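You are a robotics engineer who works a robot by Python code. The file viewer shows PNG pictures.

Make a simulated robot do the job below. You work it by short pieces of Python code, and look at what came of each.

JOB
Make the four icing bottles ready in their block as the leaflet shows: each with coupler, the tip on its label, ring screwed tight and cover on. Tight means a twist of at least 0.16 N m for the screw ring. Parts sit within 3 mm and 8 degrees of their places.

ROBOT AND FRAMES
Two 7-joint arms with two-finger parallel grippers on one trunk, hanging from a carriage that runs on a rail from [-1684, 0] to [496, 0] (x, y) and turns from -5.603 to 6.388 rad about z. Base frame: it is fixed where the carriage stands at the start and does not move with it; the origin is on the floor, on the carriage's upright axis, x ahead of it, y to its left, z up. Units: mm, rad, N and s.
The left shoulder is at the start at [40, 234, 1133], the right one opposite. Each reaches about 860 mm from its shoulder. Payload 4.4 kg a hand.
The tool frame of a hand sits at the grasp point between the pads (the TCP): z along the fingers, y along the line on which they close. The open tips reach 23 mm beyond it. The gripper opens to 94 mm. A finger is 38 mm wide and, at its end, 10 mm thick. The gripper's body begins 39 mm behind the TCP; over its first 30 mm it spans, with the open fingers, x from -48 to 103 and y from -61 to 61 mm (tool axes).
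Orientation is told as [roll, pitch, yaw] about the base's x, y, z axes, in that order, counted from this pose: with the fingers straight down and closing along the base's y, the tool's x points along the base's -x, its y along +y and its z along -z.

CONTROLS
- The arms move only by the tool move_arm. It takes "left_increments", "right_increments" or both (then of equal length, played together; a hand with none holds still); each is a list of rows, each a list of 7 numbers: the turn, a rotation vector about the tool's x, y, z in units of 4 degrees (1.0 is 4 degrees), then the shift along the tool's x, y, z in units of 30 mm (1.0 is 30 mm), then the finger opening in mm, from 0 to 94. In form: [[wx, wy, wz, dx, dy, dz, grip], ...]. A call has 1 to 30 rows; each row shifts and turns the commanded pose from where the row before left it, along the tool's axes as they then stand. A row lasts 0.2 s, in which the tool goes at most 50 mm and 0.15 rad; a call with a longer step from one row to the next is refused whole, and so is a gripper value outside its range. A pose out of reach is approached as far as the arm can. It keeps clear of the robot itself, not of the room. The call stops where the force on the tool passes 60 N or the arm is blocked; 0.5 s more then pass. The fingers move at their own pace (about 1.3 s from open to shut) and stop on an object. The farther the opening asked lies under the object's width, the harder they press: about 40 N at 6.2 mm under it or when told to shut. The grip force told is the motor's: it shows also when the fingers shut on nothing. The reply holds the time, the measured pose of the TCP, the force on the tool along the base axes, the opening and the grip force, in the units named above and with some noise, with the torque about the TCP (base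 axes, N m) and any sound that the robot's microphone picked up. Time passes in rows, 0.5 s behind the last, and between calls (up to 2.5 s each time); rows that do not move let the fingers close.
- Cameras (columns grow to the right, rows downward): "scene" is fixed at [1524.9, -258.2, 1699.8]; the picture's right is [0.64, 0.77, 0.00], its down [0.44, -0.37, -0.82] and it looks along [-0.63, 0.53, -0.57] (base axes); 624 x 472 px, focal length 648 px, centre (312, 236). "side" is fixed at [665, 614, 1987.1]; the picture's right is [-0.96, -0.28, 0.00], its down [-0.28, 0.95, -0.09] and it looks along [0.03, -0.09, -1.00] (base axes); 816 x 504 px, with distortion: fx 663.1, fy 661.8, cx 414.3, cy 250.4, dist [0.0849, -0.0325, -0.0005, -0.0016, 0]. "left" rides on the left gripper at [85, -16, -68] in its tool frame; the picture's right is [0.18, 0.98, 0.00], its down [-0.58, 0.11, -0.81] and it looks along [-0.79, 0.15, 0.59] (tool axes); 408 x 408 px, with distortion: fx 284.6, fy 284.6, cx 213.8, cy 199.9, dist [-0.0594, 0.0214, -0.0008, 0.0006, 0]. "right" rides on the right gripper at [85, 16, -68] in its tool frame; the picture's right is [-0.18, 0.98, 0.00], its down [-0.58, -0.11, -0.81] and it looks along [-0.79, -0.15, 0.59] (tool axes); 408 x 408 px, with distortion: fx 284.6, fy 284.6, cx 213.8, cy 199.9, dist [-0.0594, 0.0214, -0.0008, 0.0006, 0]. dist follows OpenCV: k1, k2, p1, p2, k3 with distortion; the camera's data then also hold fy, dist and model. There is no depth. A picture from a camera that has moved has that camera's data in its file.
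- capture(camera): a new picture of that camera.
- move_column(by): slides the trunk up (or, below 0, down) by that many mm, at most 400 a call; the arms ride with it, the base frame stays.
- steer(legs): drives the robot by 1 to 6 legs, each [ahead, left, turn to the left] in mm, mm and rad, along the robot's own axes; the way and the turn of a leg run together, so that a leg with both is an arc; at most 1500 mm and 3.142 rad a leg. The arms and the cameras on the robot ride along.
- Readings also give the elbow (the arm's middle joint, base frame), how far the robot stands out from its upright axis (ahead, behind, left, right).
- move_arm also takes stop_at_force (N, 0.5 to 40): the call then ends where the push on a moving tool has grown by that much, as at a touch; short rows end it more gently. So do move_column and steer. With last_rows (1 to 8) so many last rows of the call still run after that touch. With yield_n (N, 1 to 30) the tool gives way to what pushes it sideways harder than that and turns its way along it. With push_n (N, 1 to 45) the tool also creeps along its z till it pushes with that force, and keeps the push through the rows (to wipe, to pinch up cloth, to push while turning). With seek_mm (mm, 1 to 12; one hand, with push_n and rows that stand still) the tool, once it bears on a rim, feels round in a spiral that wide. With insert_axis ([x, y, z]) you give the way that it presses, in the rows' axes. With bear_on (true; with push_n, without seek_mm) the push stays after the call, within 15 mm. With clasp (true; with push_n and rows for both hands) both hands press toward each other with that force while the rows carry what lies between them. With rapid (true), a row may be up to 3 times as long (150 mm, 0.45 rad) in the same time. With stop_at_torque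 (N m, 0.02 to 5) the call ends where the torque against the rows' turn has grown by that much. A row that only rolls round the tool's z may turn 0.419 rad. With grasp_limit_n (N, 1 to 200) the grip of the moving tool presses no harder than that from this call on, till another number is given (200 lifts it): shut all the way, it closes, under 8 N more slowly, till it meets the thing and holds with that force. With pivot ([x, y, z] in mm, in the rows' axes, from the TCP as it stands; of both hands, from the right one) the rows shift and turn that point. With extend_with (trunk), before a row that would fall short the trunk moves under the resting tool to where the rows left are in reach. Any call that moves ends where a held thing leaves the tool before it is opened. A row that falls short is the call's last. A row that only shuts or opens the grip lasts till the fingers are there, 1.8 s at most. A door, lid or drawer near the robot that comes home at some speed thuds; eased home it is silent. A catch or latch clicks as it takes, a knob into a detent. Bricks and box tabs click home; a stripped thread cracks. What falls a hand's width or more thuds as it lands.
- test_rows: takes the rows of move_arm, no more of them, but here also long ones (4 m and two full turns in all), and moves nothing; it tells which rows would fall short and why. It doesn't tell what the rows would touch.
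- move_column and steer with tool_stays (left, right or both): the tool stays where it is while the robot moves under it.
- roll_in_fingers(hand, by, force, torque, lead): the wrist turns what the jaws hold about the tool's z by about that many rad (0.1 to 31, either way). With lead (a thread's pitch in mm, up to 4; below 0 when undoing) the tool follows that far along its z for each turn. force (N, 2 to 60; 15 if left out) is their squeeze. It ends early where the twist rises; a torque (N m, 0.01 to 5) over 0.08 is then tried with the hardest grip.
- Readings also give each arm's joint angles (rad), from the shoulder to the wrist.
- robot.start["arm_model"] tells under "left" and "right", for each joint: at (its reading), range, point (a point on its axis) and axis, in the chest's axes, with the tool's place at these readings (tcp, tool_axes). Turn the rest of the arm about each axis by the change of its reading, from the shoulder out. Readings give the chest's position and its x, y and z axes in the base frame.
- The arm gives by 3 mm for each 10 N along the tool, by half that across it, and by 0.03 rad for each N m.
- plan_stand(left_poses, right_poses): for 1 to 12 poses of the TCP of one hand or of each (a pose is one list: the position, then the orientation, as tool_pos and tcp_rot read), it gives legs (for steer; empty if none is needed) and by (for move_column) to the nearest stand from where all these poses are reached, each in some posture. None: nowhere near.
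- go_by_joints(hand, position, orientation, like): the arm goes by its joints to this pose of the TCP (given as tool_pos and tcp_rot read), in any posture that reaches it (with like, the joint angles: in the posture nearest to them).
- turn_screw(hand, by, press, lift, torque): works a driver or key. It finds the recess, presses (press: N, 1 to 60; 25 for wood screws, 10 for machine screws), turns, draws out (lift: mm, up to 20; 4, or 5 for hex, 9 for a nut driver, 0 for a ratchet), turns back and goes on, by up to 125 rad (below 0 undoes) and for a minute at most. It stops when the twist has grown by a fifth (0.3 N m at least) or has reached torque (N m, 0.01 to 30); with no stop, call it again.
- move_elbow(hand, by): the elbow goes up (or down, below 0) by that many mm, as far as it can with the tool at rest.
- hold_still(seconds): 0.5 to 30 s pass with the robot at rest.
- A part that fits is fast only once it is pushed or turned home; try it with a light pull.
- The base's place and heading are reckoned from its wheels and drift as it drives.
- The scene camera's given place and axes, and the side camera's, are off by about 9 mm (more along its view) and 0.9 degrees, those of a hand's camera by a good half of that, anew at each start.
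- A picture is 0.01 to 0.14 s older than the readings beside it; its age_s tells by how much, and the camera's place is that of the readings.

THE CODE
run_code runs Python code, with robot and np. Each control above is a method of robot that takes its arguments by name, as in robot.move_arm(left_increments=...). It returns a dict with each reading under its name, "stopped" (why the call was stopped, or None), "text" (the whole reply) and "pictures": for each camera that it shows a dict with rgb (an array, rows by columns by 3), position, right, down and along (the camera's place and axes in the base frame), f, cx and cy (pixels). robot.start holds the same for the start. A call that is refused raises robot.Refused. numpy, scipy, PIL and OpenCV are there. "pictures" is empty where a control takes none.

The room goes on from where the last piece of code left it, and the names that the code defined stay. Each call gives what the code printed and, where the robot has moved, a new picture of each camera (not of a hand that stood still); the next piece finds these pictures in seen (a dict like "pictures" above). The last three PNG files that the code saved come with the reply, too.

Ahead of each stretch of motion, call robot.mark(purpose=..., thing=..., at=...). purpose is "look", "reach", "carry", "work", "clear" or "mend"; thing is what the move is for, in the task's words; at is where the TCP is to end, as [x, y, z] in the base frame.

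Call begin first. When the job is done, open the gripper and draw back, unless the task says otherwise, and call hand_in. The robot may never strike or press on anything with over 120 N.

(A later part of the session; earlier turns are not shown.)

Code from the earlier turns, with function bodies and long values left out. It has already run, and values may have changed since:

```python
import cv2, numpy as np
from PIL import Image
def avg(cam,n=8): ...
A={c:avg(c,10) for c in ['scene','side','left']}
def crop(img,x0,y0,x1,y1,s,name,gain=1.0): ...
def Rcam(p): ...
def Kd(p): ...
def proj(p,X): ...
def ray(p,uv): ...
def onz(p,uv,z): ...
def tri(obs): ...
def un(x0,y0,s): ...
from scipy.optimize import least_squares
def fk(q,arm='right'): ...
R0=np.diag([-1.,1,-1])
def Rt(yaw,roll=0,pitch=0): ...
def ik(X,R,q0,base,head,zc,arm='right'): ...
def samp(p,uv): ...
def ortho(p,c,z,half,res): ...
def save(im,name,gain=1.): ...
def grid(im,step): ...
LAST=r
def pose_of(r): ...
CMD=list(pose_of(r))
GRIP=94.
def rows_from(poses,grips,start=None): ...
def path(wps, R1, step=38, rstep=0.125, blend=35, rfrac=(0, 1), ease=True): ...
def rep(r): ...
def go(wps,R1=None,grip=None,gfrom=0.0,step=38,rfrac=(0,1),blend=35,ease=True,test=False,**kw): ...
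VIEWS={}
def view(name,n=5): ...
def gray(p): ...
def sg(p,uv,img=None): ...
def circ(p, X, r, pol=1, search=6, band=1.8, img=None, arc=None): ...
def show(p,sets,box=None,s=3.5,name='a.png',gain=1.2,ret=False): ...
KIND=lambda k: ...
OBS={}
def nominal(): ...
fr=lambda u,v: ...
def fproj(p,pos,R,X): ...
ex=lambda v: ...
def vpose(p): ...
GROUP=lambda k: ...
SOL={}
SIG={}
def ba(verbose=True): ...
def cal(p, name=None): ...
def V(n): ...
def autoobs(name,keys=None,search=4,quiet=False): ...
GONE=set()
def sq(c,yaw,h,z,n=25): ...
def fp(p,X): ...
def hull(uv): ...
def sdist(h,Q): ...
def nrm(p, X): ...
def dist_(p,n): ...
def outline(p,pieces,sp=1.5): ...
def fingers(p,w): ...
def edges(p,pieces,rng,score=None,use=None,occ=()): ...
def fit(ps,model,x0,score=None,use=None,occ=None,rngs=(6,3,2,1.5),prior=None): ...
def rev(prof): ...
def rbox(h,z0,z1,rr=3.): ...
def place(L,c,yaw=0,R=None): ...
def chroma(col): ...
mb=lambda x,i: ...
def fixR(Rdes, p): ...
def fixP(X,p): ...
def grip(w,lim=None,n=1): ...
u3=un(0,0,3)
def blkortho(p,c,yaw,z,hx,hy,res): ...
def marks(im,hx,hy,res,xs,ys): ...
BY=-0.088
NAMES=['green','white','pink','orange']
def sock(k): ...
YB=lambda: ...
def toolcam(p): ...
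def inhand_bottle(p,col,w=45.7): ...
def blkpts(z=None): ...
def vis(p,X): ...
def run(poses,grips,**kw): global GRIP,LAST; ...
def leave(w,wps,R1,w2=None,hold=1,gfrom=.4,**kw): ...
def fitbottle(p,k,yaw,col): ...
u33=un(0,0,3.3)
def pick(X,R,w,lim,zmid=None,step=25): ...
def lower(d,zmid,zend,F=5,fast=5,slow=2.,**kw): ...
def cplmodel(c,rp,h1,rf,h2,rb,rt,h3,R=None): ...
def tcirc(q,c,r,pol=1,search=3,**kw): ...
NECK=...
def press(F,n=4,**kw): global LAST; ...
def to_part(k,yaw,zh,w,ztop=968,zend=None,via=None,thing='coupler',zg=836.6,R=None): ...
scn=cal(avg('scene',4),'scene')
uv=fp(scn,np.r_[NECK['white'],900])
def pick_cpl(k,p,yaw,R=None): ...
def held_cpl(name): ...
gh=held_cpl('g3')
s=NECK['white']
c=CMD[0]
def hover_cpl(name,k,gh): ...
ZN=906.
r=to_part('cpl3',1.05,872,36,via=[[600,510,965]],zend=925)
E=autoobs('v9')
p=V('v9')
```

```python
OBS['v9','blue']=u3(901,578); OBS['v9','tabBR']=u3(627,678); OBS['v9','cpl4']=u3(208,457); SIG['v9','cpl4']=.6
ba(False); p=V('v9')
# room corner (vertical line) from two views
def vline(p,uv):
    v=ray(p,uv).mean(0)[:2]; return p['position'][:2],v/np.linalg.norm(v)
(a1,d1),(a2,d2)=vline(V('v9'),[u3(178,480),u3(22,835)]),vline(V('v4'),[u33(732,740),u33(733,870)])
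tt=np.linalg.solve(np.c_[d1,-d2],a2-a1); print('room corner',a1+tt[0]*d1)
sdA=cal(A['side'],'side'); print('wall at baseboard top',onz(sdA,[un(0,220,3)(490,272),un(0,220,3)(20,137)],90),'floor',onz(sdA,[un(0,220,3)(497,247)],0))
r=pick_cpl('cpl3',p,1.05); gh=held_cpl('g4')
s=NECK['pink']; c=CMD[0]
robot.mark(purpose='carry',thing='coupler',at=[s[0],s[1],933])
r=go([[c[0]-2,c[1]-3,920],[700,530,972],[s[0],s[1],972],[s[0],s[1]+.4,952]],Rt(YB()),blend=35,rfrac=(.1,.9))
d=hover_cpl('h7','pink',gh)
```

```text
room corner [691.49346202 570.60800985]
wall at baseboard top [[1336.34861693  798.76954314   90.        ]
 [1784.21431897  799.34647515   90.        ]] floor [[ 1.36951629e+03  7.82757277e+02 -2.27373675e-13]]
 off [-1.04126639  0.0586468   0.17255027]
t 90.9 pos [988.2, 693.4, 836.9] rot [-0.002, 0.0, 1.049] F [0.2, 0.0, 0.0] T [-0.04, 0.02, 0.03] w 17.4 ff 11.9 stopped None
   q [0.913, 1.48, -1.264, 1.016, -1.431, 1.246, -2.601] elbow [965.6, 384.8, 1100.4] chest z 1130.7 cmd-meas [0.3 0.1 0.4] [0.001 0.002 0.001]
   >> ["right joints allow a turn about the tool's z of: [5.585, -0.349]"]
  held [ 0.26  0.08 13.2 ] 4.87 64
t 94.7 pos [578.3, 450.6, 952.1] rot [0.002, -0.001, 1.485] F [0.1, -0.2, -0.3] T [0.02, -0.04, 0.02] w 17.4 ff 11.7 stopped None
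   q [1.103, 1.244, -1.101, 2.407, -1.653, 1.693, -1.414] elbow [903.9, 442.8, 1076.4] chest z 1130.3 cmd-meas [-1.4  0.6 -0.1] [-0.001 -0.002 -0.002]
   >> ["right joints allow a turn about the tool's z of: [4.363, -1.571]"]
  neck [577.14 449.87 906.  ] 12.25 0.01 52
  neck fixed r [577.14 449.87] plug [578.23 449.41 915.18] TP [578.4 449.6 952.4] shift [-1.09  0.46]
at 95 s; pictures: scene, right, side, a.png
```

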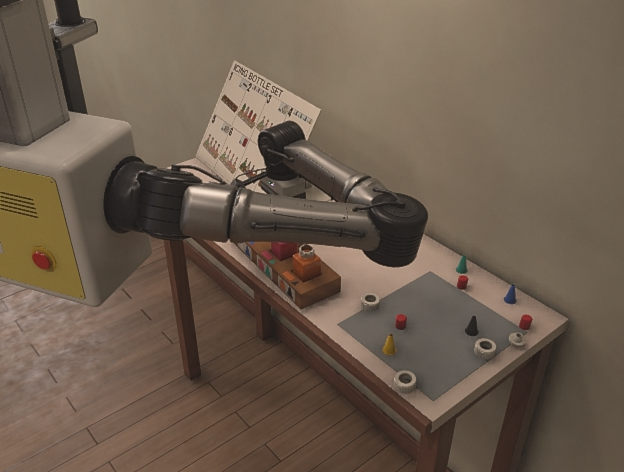

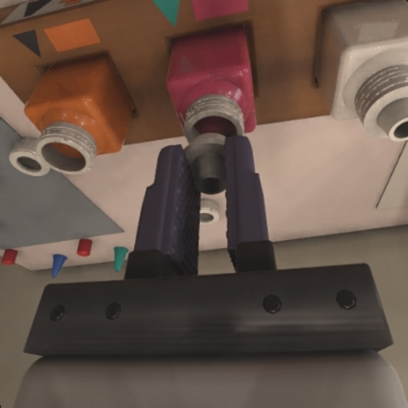

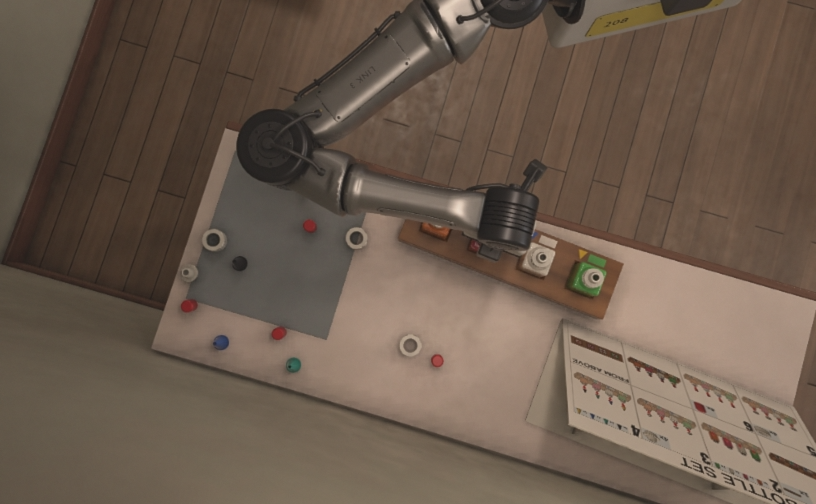

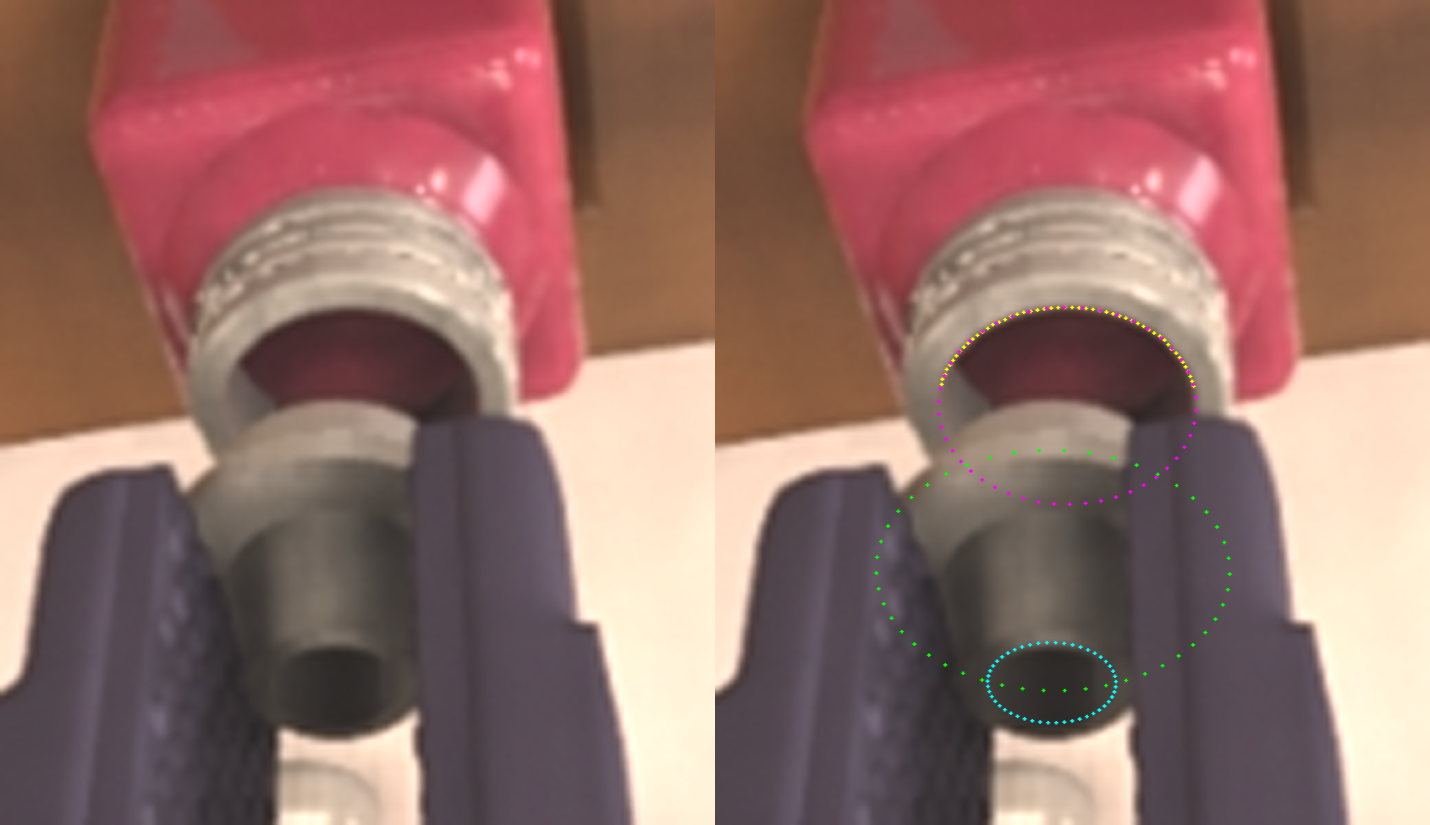

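```python
r=lower([-1.1,.2],937,928,F=9,fast=4,slow=1.5)
assert r['stopped'] and r['right_tool_pos'][2]<935.5
p=view('i7'); show(p,[],(150,60,280,210),5,'b.png',gain=1.5)
robot.mark(purpose='clear',thing='coupler',at=[577,450,965])
r=grip(34)
r=to_part('cpl4',0.95,872,36,via=[[700,500,965]],zend=925)
p=view('v10'); E=autoobs('v10'); ba(False); p=V('v10'); print(SOL['Pcpl4'],p['TP'],CMD[0],SOL['Ztab']); show(p,E,(0,0,408,280),3)
```

```text
t 97.3 pos [576.6, 449.4, 932.6] rot [0.002, 0.001, 1.485] F [0.6, 0.2, 0.7] T [0.0, 0.03, 0.01] w 17.4 ff 12.1 stopped stopped in row 10 (right hand): the force on the tool changed by as much as was asked; the commanded pose now lies on the row's line, as far along as the tool got
   q [1.059, 1.237, -1.124, 2.396, -1.71, 1.66, -1.421] elbow [905.0, 435.8, 1067.1] chest z 1130.2 cmd-meas [-0.4  1.8  0. ] [ 0.001 -0.002 -0.002]
   >> ["right joints allow a turn about the tool's z of: [4.363, -1.571]", "stopped in row 10 (right hand): the force on the tool changed by as much as was asked; the commanded pose now lies on the row's line, as far along as the tool got"]
t 98.0 pos [576.6, 449.3, 932.6] rot [0.002, 0.001, 1.485] F [0.1, 0.0, -0.5] T [0.01, 0.01, 0.02] w 34.0 ff 0.1 stopped None
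   q [1.059, 1.237, -1.124, 2.396, -1.71, 1.66, -1.421] elbow [905.0, 435.8, 1067.1] chest z 1130.3 cmd-meas [-0.4  1.9  0. ] [ 0.001 -0.002 -0.002]
   >> ["right joints allow a turn about the tool's z of: [4.363, -1.571]"]
t 101.8 pos [1063.7, 648.1, 872.7] rot [-0.003, -0.002, 0.954] F [-0.3, -0.5, -0.2] T [0.01, -0.02, -0.04] w 35.6 ff 0.0 stopped None
   q [0.944, 1.632, -1.365, 1.021, -1.312, 1.236, -2.655] elbow [991.8, 345.7, 1132.1] chest z 1132.0 cmd-meas [-1.1  2.2 -0.7] [ 0.     0.004 -0.004]
   >> ["right joints allow a turn about the tool's z of: [5.585, -0.349]"]
  cpl4 BAD d [ 0.3 -0.3] r 5.14 res 0.22 72
[1062.55887772  650.31258327  823.77052514] [1063.30039426  648.09316029  872.18549104] [1062.90121593  649.64882361  872.21      ] [799.69832108]
at 102 s; pictures: scene, right, side, b.png, a.png
```

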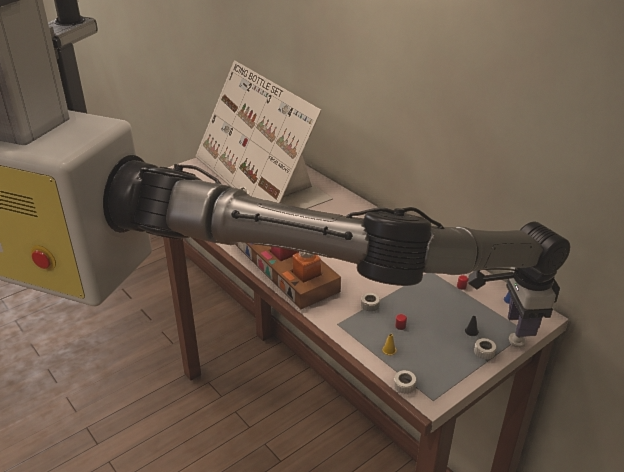

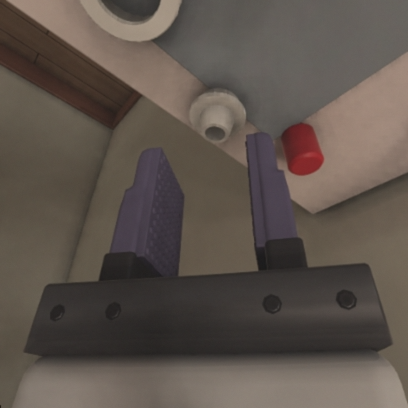

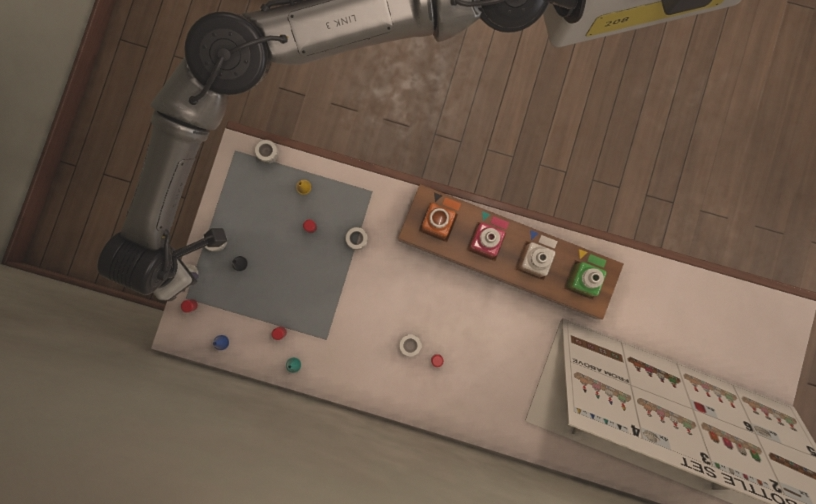

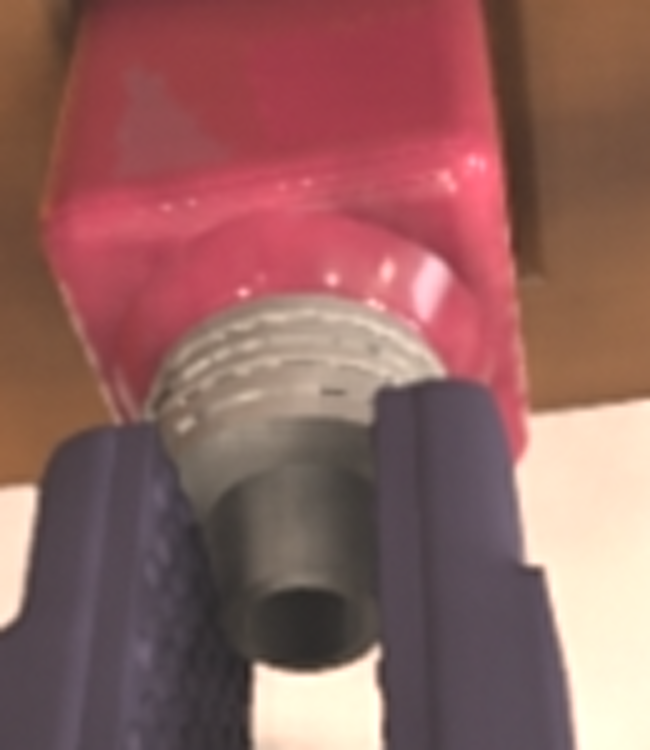

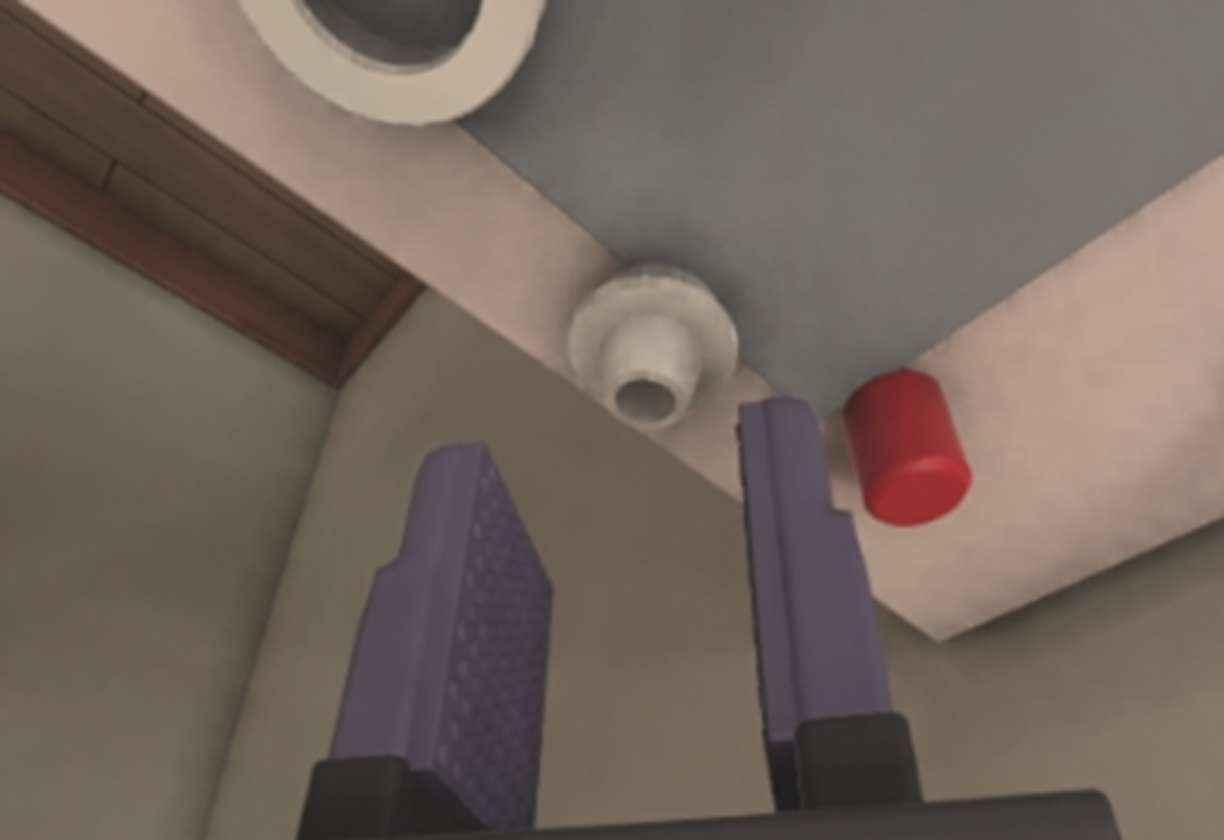

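```python
g=circ(p,SOL['Pcpl4'],5.3,search=2); OBS['v10','cpl4']=g['uv']; OBS['v10','cov4']=u3(917,490); OBS['v10','tabBR']=u3(942,642)
ba(False); p=V('v10'); print(SOL['Pcpl4'],np.round(SOL['mount'],1))
SOL['Pcpl4']=SOL['Pcpl4']+[-.5,.2,0]
r=pick_cpl('cpl4',p,.95); gh=held_cpl('g5')
s=NECK['orange']; c=CMD[0]
robot.mark(purpose='carry',thing='coupler',at=[s[0],s[1],933])
r=go([[c[0]-2,c[1]-2,920],[780,505,972],[s[0],s[1],972],[s[0],s[1]+.4,952]],Rt(YB()),blend=35,rfrac=(.1,.9))
d=hover_cpl('h8','orange',gh)
```

```text
[1062.75484795  650.1178294   823.68630415] [ 14.3   5.4   0.4   5.9 -13.8   9.3]
 off [-0.27918783  1.44458403  0.15048375]
t 104.4 pos [1061.6, 651.8, 837.4] rot [-0.001, -0.002, 0.954] F [0.6, -0.6, 0.2] T [0.03, -0.01, 0.01] w 17.5 ff 11.6 stopped None
   q [0.897, 1.581, -1.405, 0.967, -1.262, 1.162, -2.683] elbow [985.1, 354.5, 1118.4] chest z 1132.0 cmd-meas [ 0.4 -0.  -0.4] [-0.001  0.002 -0.004]
   >> ["right joints allow a turn about the tool's z of: [5.585, -0.175]"]
  held [ 0.85 -0.48 13.2 ] 6.11 61
t 107.8 pos [665.5, 442.6, 950.1] rot [-0.006, -0.002, 1.478] F [0.2, -0.2, -0.3] T [-0.02, -0.02, -0.03] w 17.5 ff 12.1 stopped None
   q [0.951, 1.576, -1.016, 2.475, -1.621, 1.532, -1.63] elbow [980.4, 362.5, 1126.7] chest z 1127.7 cmd-meas [0.9 0.7 1.9] [-0.001  0.006  0.005]
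   >> ["right joints allow a turn about the tool's z of: [4.538, -1.222]"]
  neck [666.55 442.73 906.  ] 12.29 0.01 51
  neck fixed r [666.53 442.67] plug [666.26 441.18 912.75] TP [665.7 442.1 949.9] shift [0.27 1.49]
at 108 s; pictures: scene, right, side, a.png
```

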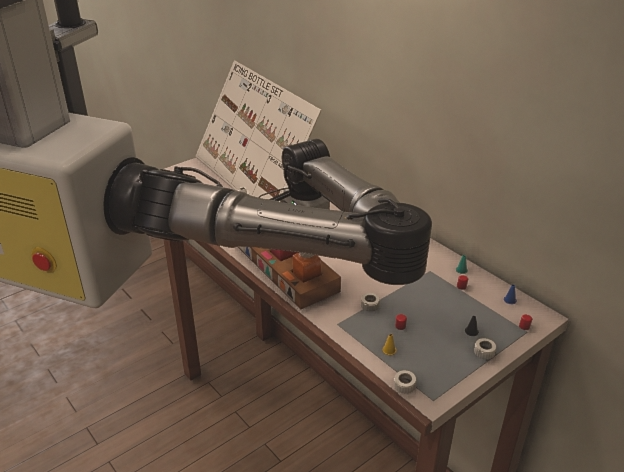

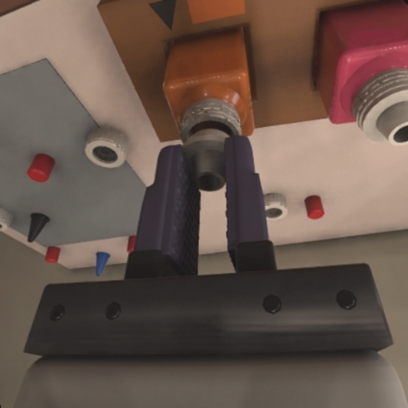

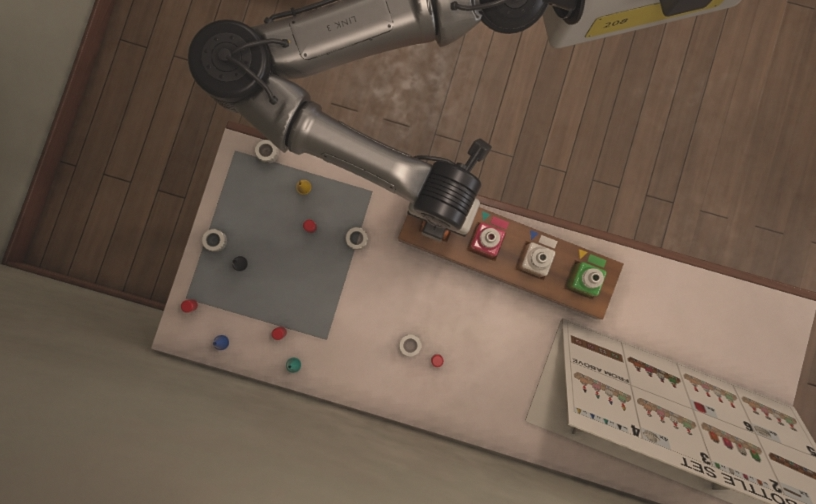

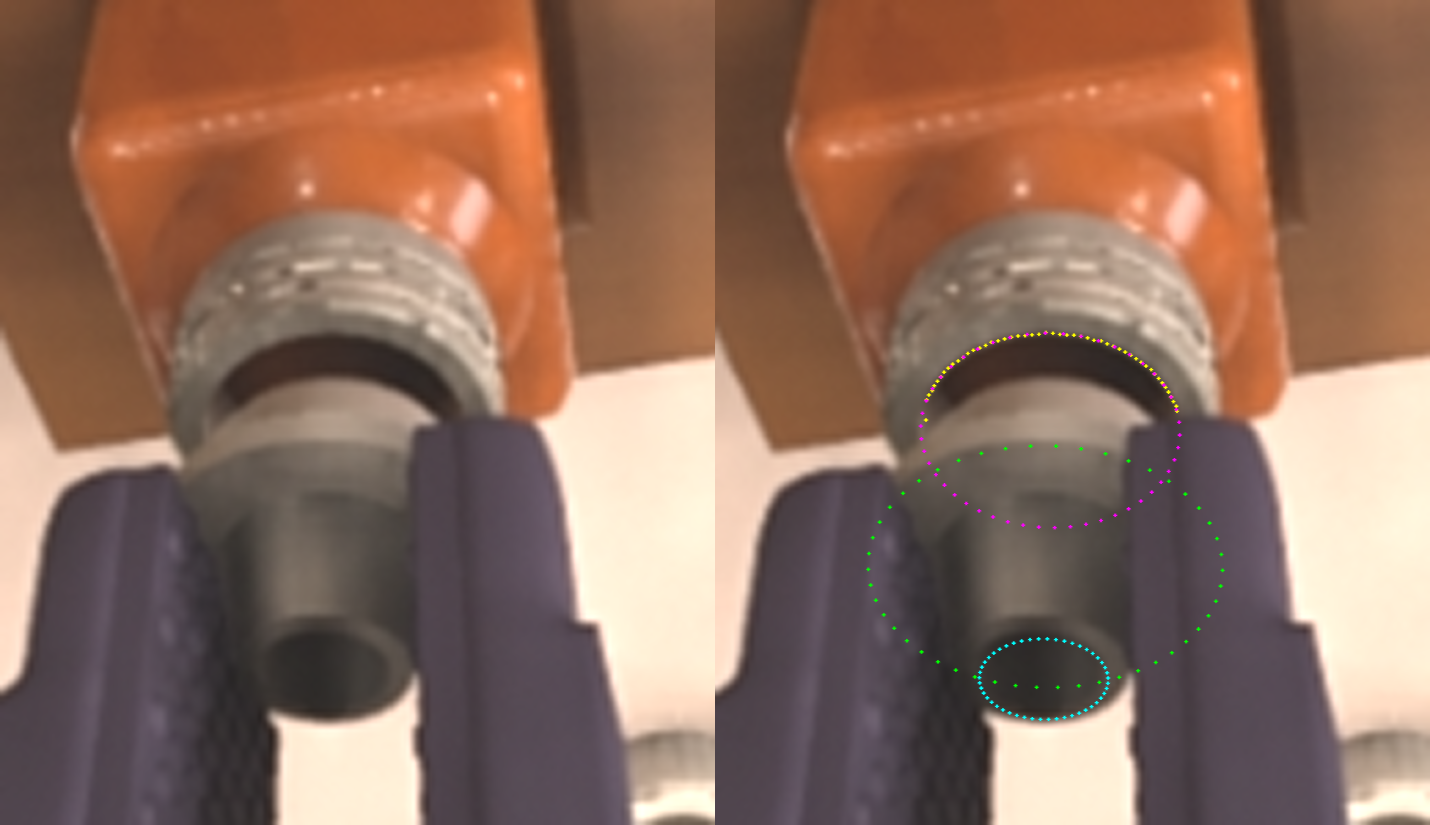

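```python
ims=[]
for n in ['h5','h6','h7','h8']:
    q=toolcam(VIEWS[n]); g=circ(q,np.array([1.,0,37.3]),10.8,pol=-1,search=3,arc=(-.75,.45))
    E=onz(q,g['E'],37.3)[:,:2]; cc=least_squares(lambda x:np.linalg.norm(E-x,axis=1)-10.8,[0,0],loss='cauchy',f_scale=.2).x
    print(n,np.round(cc,2),round(g['r'],1),g['n']); ims.append(show(q,[g['E']],(175,110,245,200),5,gain=1.6,ret=True))
Image.fromarray(np.hstack(ims)).save('a.png')
```

```text
h5 [-0.95  0.01] 10.5 55
h6 [-0.4  -0.23] 10.4 60
h7 [-1.21 -0.34] 10.9 56
h8 [ 1.33 -0.47] 11.6 60
at 108 s; pictures: a.png
```

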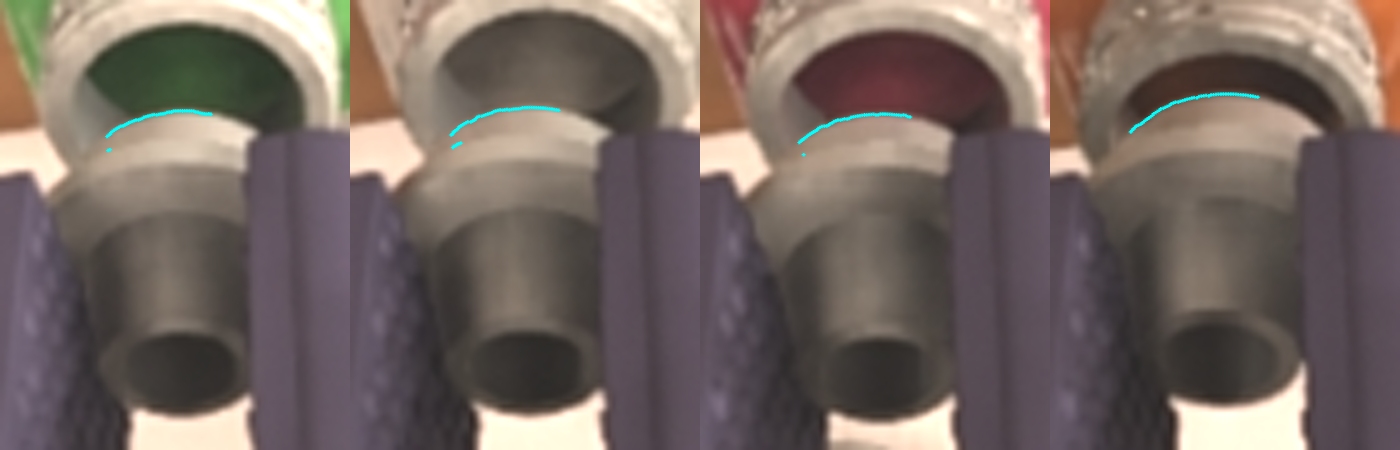

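```python
CMD[0][2]=950.2
r=lower([.4,2.8],937,928,F=9,fast=3.3,slow=1.5)
p=view('i8'); show(p,[],(150,60,280,210),5,'b.png',gain=1.5)
ZT=SOL['Ztab'][0]
def tipm(c,rf,hf,rb,rt,H,R=None): return [place(rev([(rf,0),(rf,hf)]),c,R=R),place(rev([(rb,hf),(rt,H)]),c,R=R)]
X=SOL['Pblue']; ps=[V('v9'),V('v5')]
m=lambda x,i:tipm([x[0]+(x[7] if i else 0),x[1]+(x[8] if i else 0),ZT],*x[2:7])
x,E=fit(ps,m,[X[0],X[1],13,1.5,11.5,3.2,40,0,0],score=chroma([45,65,130]),occ=[fingers(ps[0],36),[]],rngs=(4,2.5,1.5),prior=[2,2,2,.5,2,2,2,.5,.5])
X=SOL['Pyellow']; ps2=[V('v8'),V('v4')]
m2=lambda x,i:tipm([x[0]+(x[7] if i else 0),x[1]+(x[8] if i else 0),ZT+.5],*x[2:7])
x2,E2=fit(ps2,m2,[X[0],X[1],13,1.5,11.5,3.2,40,0,0],score=chroma([170,130,30]),rngs=(4,2.5,1.5),prior=[2,2,2,.5,2,2,2,.5,.5])
ims=[]
for pp,EE,mm,xx in[(ps,E,m,x),(ps2,E2,m2,x2)]:
    for i,q in enumerate(pp):
        uv=fp(q,np.array([xx[0],xx[1],ZT+18])); ims.append(cv2.resize(show(q,[EE[i],dist_(q,outline(q,mm(xx,i),3)[0])],(max(uv[0]-42,0),uv[1]-45,max(uv[0]-42,0)+84,uv[1]+45),4.5,gain=1.4,ret=True),(378,405)))
Image.fromarray(np.hstack(ims)).save('a.png')
```

```text
t 110.3 pos [667.1, 446.7, 931.4] rot [-0.006, 0.0, 1.478] F [0.3, -1.9, 8.3] T [-0.06, -0.07, 0.01] w 17.6 ff 11.4 stopped None
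   q [0.915, 1.571, -1.044, 2.457, -1.672, 1.494, -1.641] elbow [980.9, 361.8, 1124.0] chest z 1127.9 cmd-meas [-0.6 -0.8 -3.4] [0.001 0.005 0.004]
   >> ["right joints allow a turn about the tool's z of: [4.538, -1.222]"]
  fit [9.71854e+02 7.51038e+02 1.24780e+01 7.36000e-01 1.11040e+01 3.00900e+00
 4.03960e+01 7.51000e-01 9.70000e-02] med 0.14 n [64, 80]
  fit [ 9.18246e+02  4.45461e+02  1.35030e+01  1.44900e+00  1.14590e+01
  3.84800e+00  3.92510e+01 -2.33000e-01 -1.26200e+00] med 0.11 n [130, 94]
at 110 s; pictures: scene, right, side, b.png, a.png
```

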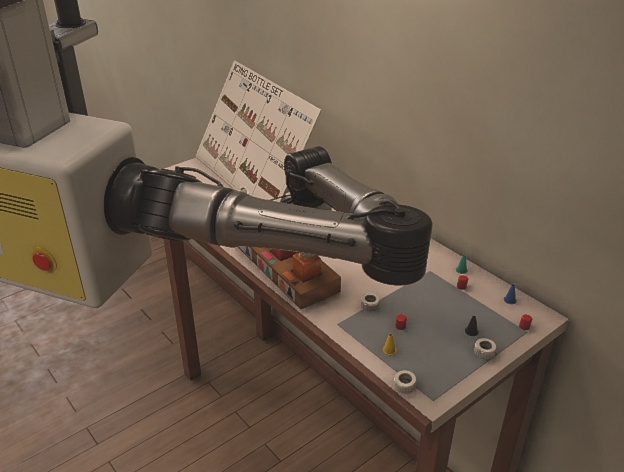

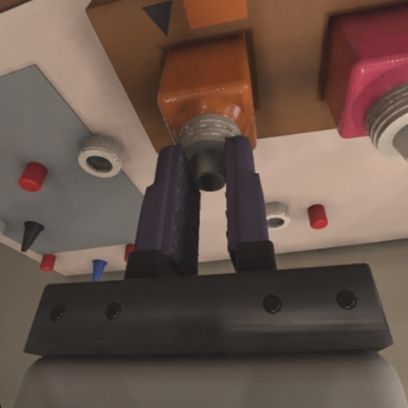

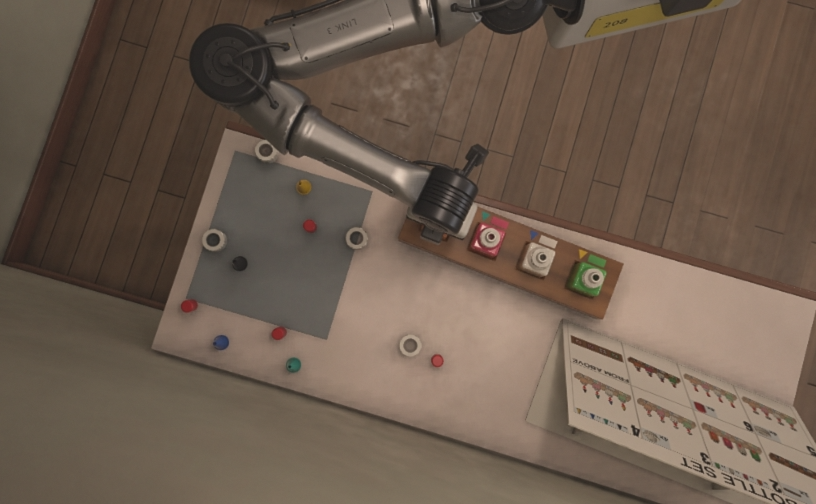

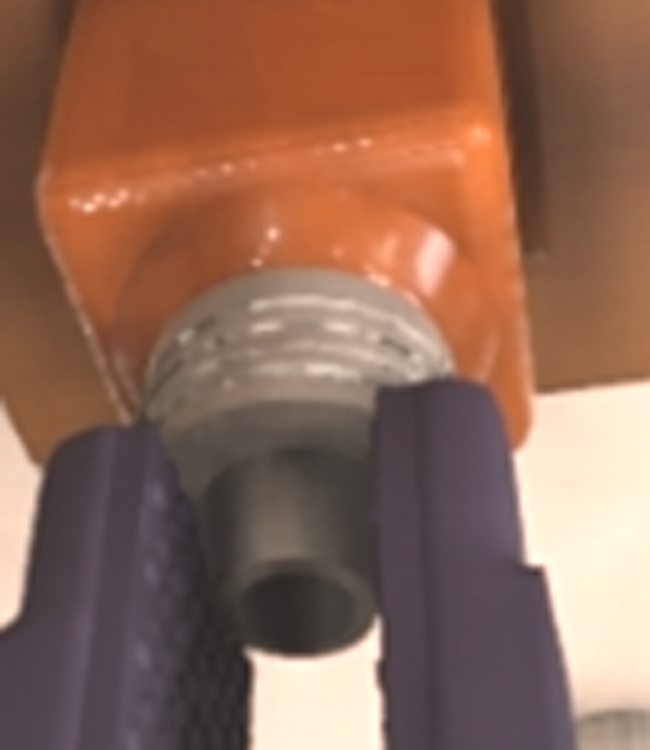

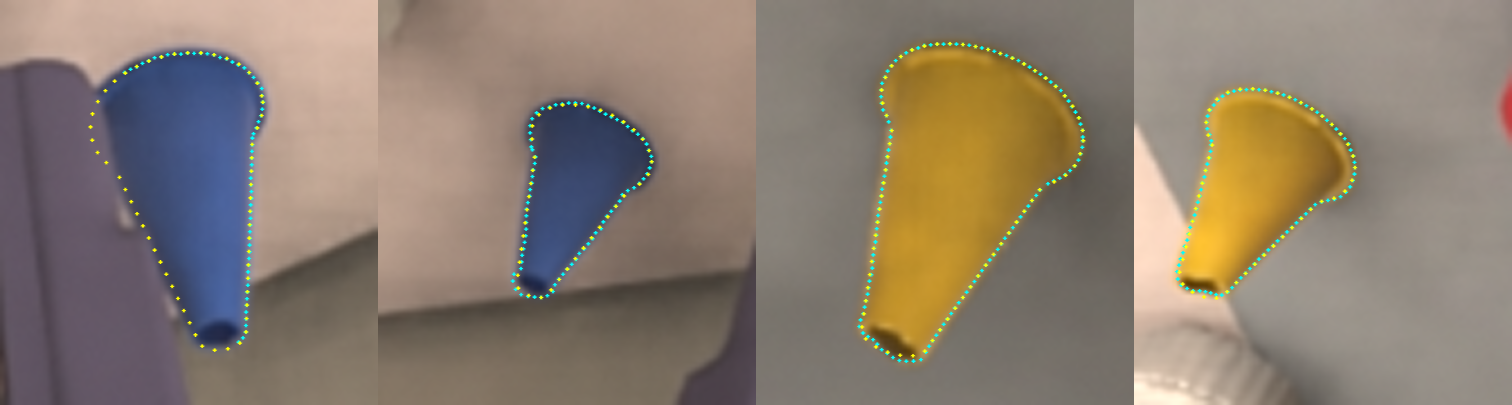

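```python
robot.mark(purpose='clear',thing='coupler',at=[667,446,965])
r=run([(CMD[0]+[0,0,3.6],CMD[1])],[34])
r=to_part('yellow',1.4,880,40,via=[[780,446,962]],ztop=965,zend=925,thing='yellow tip',zg=825.5)
TIP=dict(rf=13.1,hf=1.2,rb=11.3,rt=3.4,H=40.)
COL={'yellow':[170,130,30],'blue':[45,65,130],'teal':[30,110,95],'black':None}
darkscore=lambda c:-c.mean(-1)
def fit_tip(p,k,zb,name='a.png'):
    X=SOL['P'+k]; m=lambda x,i:tipm([x[0],x[1],zb],13.1,1.2,x[2],x[3],x[4],R=ex([x[5],x[6],0]))
    x,E=fit(p,m,[X[0],X[1],11.3,3.4,40,0,0],score=chroma(COL[k]) if COL[k] else darkscore,occ=[fingers(p,GRIP)],rngs=(6,3,1.5),prior=[4,4,.5,.5,1,.01,.01])
    show(p,[E[0],dist_(p,outline(p,m(x,0),3)[0])],(60,20,360,240),4.2,name,gain=1.3); return x
p=view('v11'); E=autoobs('v11'); ba(False); p=V('v11'); ZT=SOL['Ztab'][0]; x=fit_tip(p,'yellow',ZT+.4); print(p['TP'],CMD[0],SOL['Pyellow'],ZT)
```

```text
t 111.0 pos [667.3, 446.6, 931.2] rot [0.003, -0.004, 1.478] F [-0.3, -1.2, -0.1] T [0.02, -0.01, 0.03] w 33.8 ff 0.1 stopped None
   q [0.915, 1.576, -1.044, 2.459, -1.676, 1.484, -1.642] elbow [980.2, 363.5, 1126.2] chest z 1127.6 cmd-meas [-0.8 -0.7  0.4] [-0.004 -0.004  0.004]
   >> ["right joints allow a turn about the tool's z of: [4.538, -1.222]"]
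t 113.1 pos [917.5, 446.1, 881.7] rot [0.0, 0.001, 1.404] F [-0.2, -0.3, 0.2] T [0.02, -0.02, 0.01] w 39.9 ff 0.1 stopped None
   q [1.019, 2.108, -1.583, 2.131, -1.592, 1.009, -2.428] elbow [1032.3, 194.9, 1218.3] chest z 1131.3 cmd-meas [-0.3 -1.3 -1.7] [ 0.001 -0.    -0.004]
   >> ["right joints allow a turn about the tool's z of: [5.411, -0.524]"]
  ring3 BAD d [0.1 0.6] r 12.28 res 0.19 70
  ring4 BAD d [-0.   7.2] r 12.06 res 0.35 45
  fit [ 9.17702e+02  4.44935e+02  1.24170e+01  2.58600e+00  4.12400e+01
 -4.80000e-02  7.00000e-03] med 0.26 n [127]
[917.48162548 446.8209439  882.0968854 ] [917.28828184 445.19102333 880.51      ] [917.19752856 444.80143374 840.45542264] 799.8556518793662
at 113 s; pictures: scene, right, side, a.png
```

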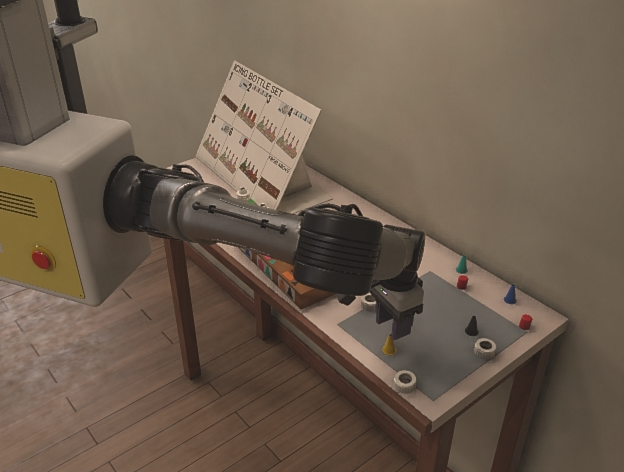

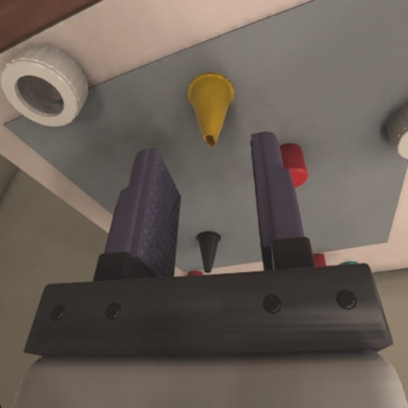

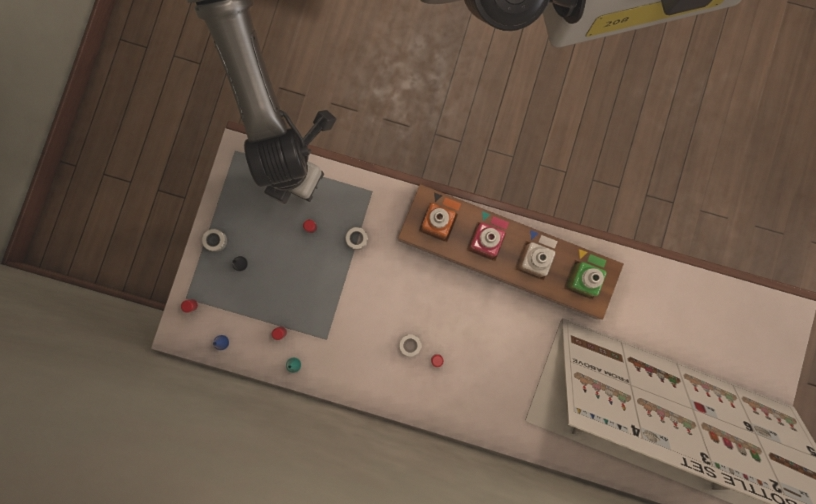

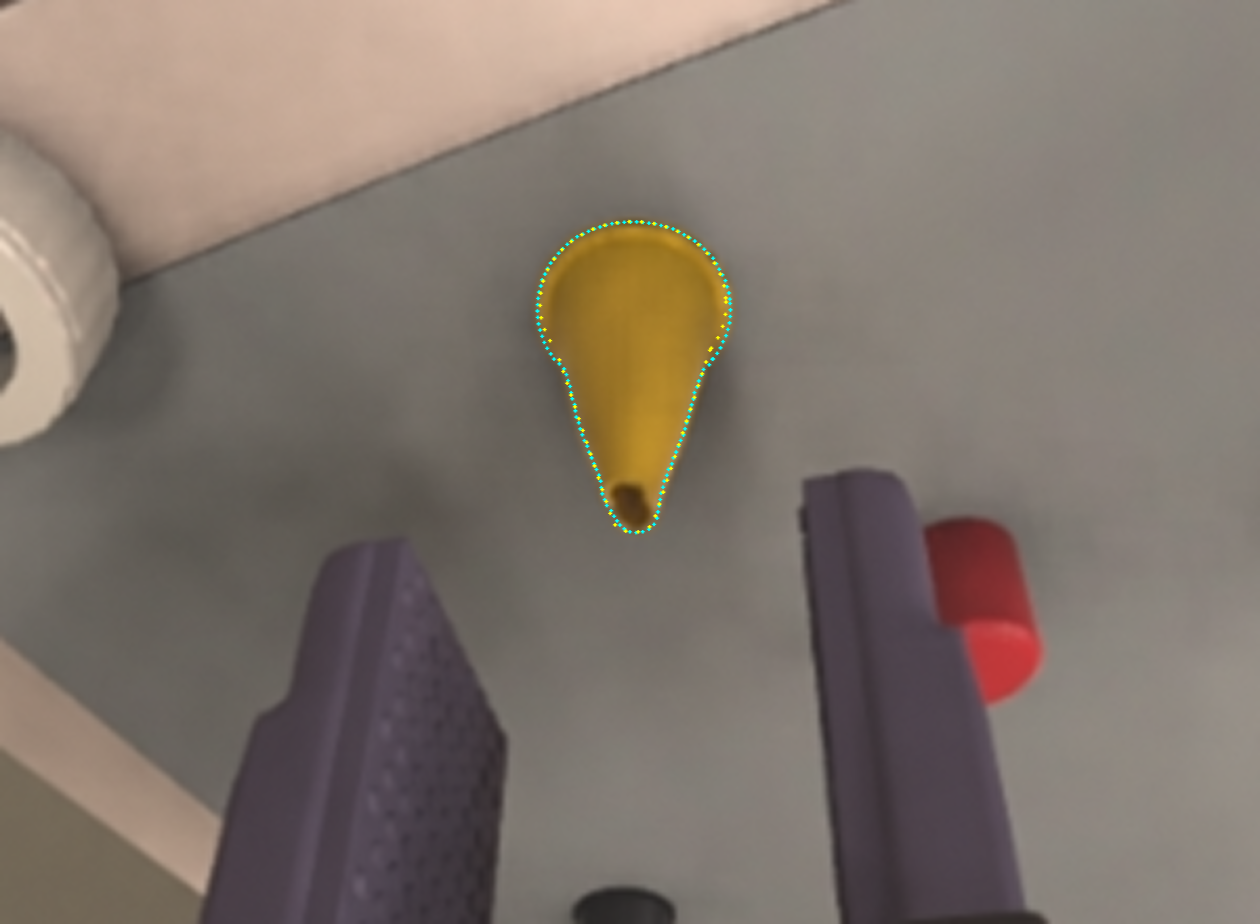

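```python
sdn=cal(avg('side',6),'side'); ZC=920.4; CPL={}
for k in NAMES:
    g=circ(sdn,np.r_[NECK[k],ZC],5,search=2); CPL[k]=g['X'][:2]; print(k,np.round(g['X'],1),NECK[k],round(g['r'],1))
off=CMD[0]-p['TP']; print(off)
r=pick([917.7+off[0],445.3+off[1],826.6+off[2]],Rt(1.4),36,10,step=16); GONE.add('yellow')
def held_tip(name,k,zb=26.3,tilt=0.,nm='a.png'):
    p=view(name); q=toolcam(p); Rb=ex([0,tilt,0])
    m=lambda x,i:tipm(Rb@np.array([x[0],x[1],zb+x[4]]),13.4,1.2,11.5,3.2,40,R=Rb@ex([x[2],x[3],0])@R0)
    x,E=fit(q,m,[0,0,0,0,0],score=chroma(COL[k]) if COL[k] else darkscore,occ=[fingers(q,LAST['right_grip_width']-3)[1:]],rngs=(4,2,1.5),prior=[3,.5,.03,.05,1])
    show(q,[E[0],dist_(q,outline(q,m(x,0),3)[0])],(150,100,280,270),6,nm,gain=1.6); return Rb@np.array([x[0],x[1],zb+x[4]]),x
hb,x=held_tip('g6','yellow')
```

```text
green [397.  466.5 920.4] [396.9 466.9] 5.0
white [487.3 459.1 920.4] [486.7 458.8] 5.0
pink [576.5 450.7 920.4] [576.9 450.8] 4.9
orange [666.5 442.9 920.4] [666.4 442.9] 4.9
[-0.19334364 -1.62992057 -1.5868854 ]
t 115.6 pos [917.5, 444.1, 824.9] rot [0.0, 0.001, 1.404] F [-0.1, -0.4, -0.5] T [0.02, 0.01, 0.02] w 26.1 ff 12.1 stopped None
   q [0.984, 2.016, -1.71, 2.08, -1.691, 0.864, -2.363] elbow [1034.4, 228.4, 1200.6] chest z 1131.3 cmd-meas [ 0.  -0.4  0.1] [ 0.001 -0.    -0.004]
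   >> ["right joints allow a turn about the tool's z of: [5.411, -0.524]"]
  fit [ 0.88  -0.172  0.071 -0.015 -4.802] med 0.25 n [121]
at 116 s; pictures: scene, right, side, a.png
```

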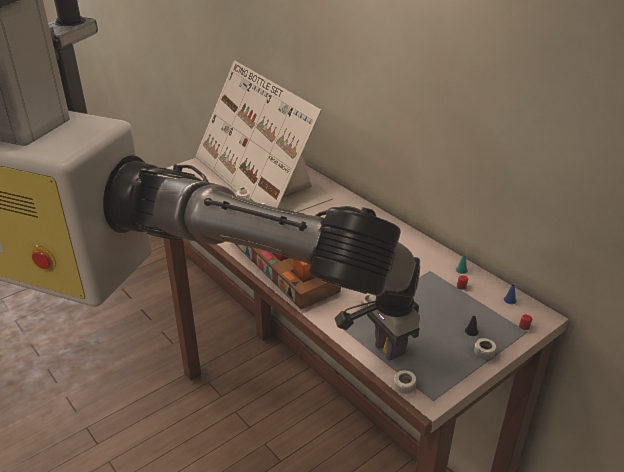

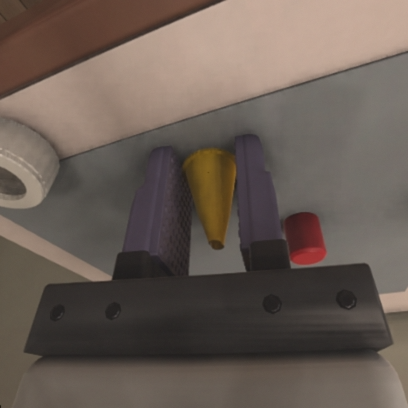

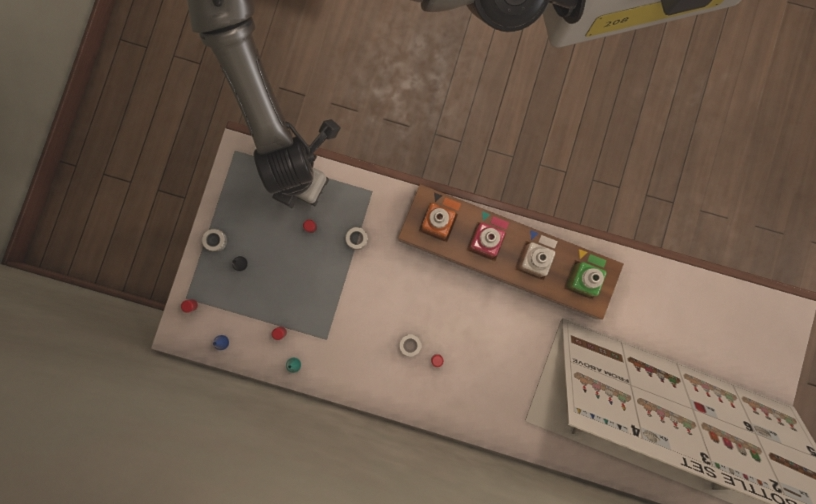

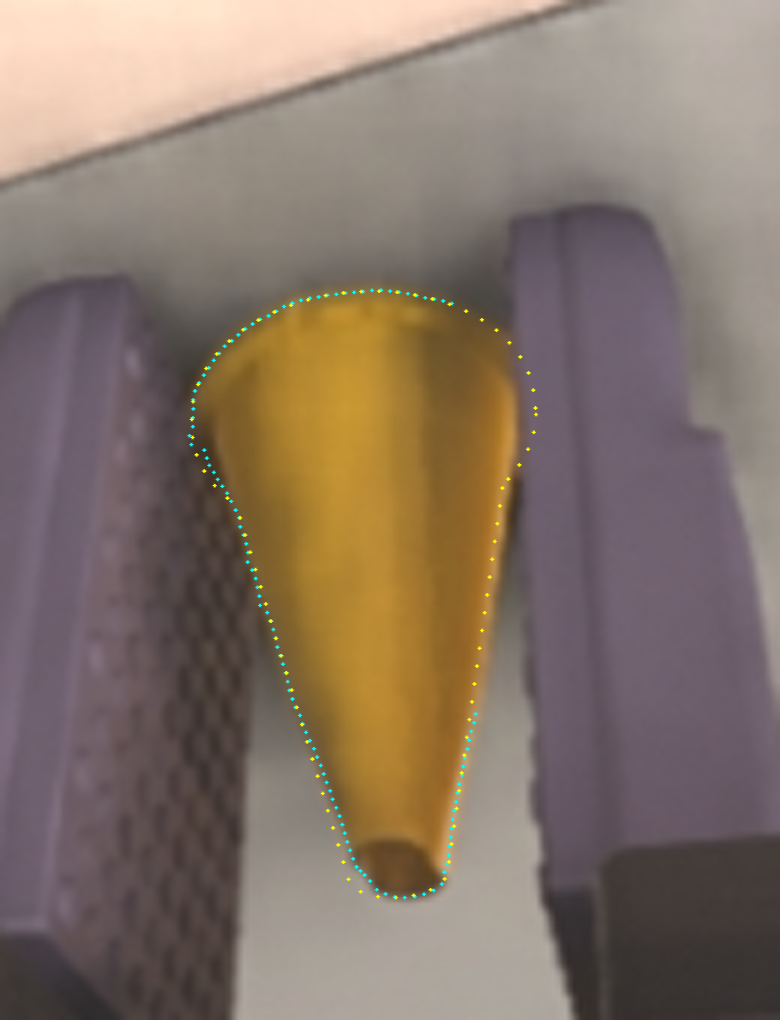

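```python
s=(CPL['green']+NECK['green'])/2; c=CMD[0]
robot.mark(purpose='carry',thing='yellow tip',at=[s[0],s[1],934])
r=go([[c[0],c[1],900],[770,460,972],[s[0],s[1],972],[s[0],s[1]-1.2,954]],Rt(YB()),blend=35,rfrac=(.1,.9))
def hover_tip(name,k,bk,zb,tilt=0.,sz=.3):
    p=view(name); q=toolcam(p); p=cal(p); Rb=ex([0,tilt,0])
    m=lambda x,i:tipm(Rb@np.array([x[0],x[1],zb+x[4]]),13.4,1.2,11.5,3.2,40,R=Rb@ex([x[2],x[3],0])@R0)
    x,E=fit(q,m,[0,0,0,0,0],score=chroma(COL[k]) if COL[k] else darkscore,occ=[fingers(q,LAST['right_grip_width']-3)[1:]],rngs=(5,2,1.5),prior=[3,.5,.03,.05,sz])
    hb=Rb@np.array([x[0],x[1],zb+x[4]]); Bw=p['TP']+p['TR']@hb
    c=(CPL[bk]+NECK[bk])/2
    print('  base',np.round(Bw,1),'coupler',np.round(c,1),'TP',np.round(p['TP'],1),'shift',np.round(c-Bw[:2],2))
    mod=np.vstack([place(rev([(15.3,909),(9.5,909),(7.4,ZC)]),[*c,0]),sq(c,BY,23,884,12)])
    Image.fromarray(np.hstack([show(p,[],(150,60,280,260),5,gain=1.5,ret=True),show(p,[E[0],dist_(q,outline(q,m(x,0),3)[0]),fp(p,mod)],(150,60,280,260),5,gain=1.5,ret=True)])).save('a.png')
    return c-Bw[:2],hb
d,hb=hover_tip('h9','yellow','green',24.2)
```

```text
t 119.5 pos [395.7, 466.2, 956.1] rot [0.002, -0.003, 1.481] F [0.5, 0.5, 0.2] T [0.02, -0.03, 0.01] w 26.1 ff 11.4 stopped None
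   q [1.361, 0.712, -1.347, 2.054, -1.676, 1.719, -1.218] elbow [716.2, 520.7, 1072.9] chest z 1128.6 cmd-meas [ 1.3 -0.7 -2.1] [-0.003 -0.002  0.002]
   >> ["right joints allow a turn about the tool's z of: [4.189, -1.745]"]
  fit [ 0.475 -0.104  0.082 -0.1   -2.806] med 0.32 n [110]
  base [395.8 465.  935. ] coupler [397.  466.7] TP [395.8 465.4 956.4] shift [1.19 1.72]
at 119 s; pictures: scene, right, side, a.png
```

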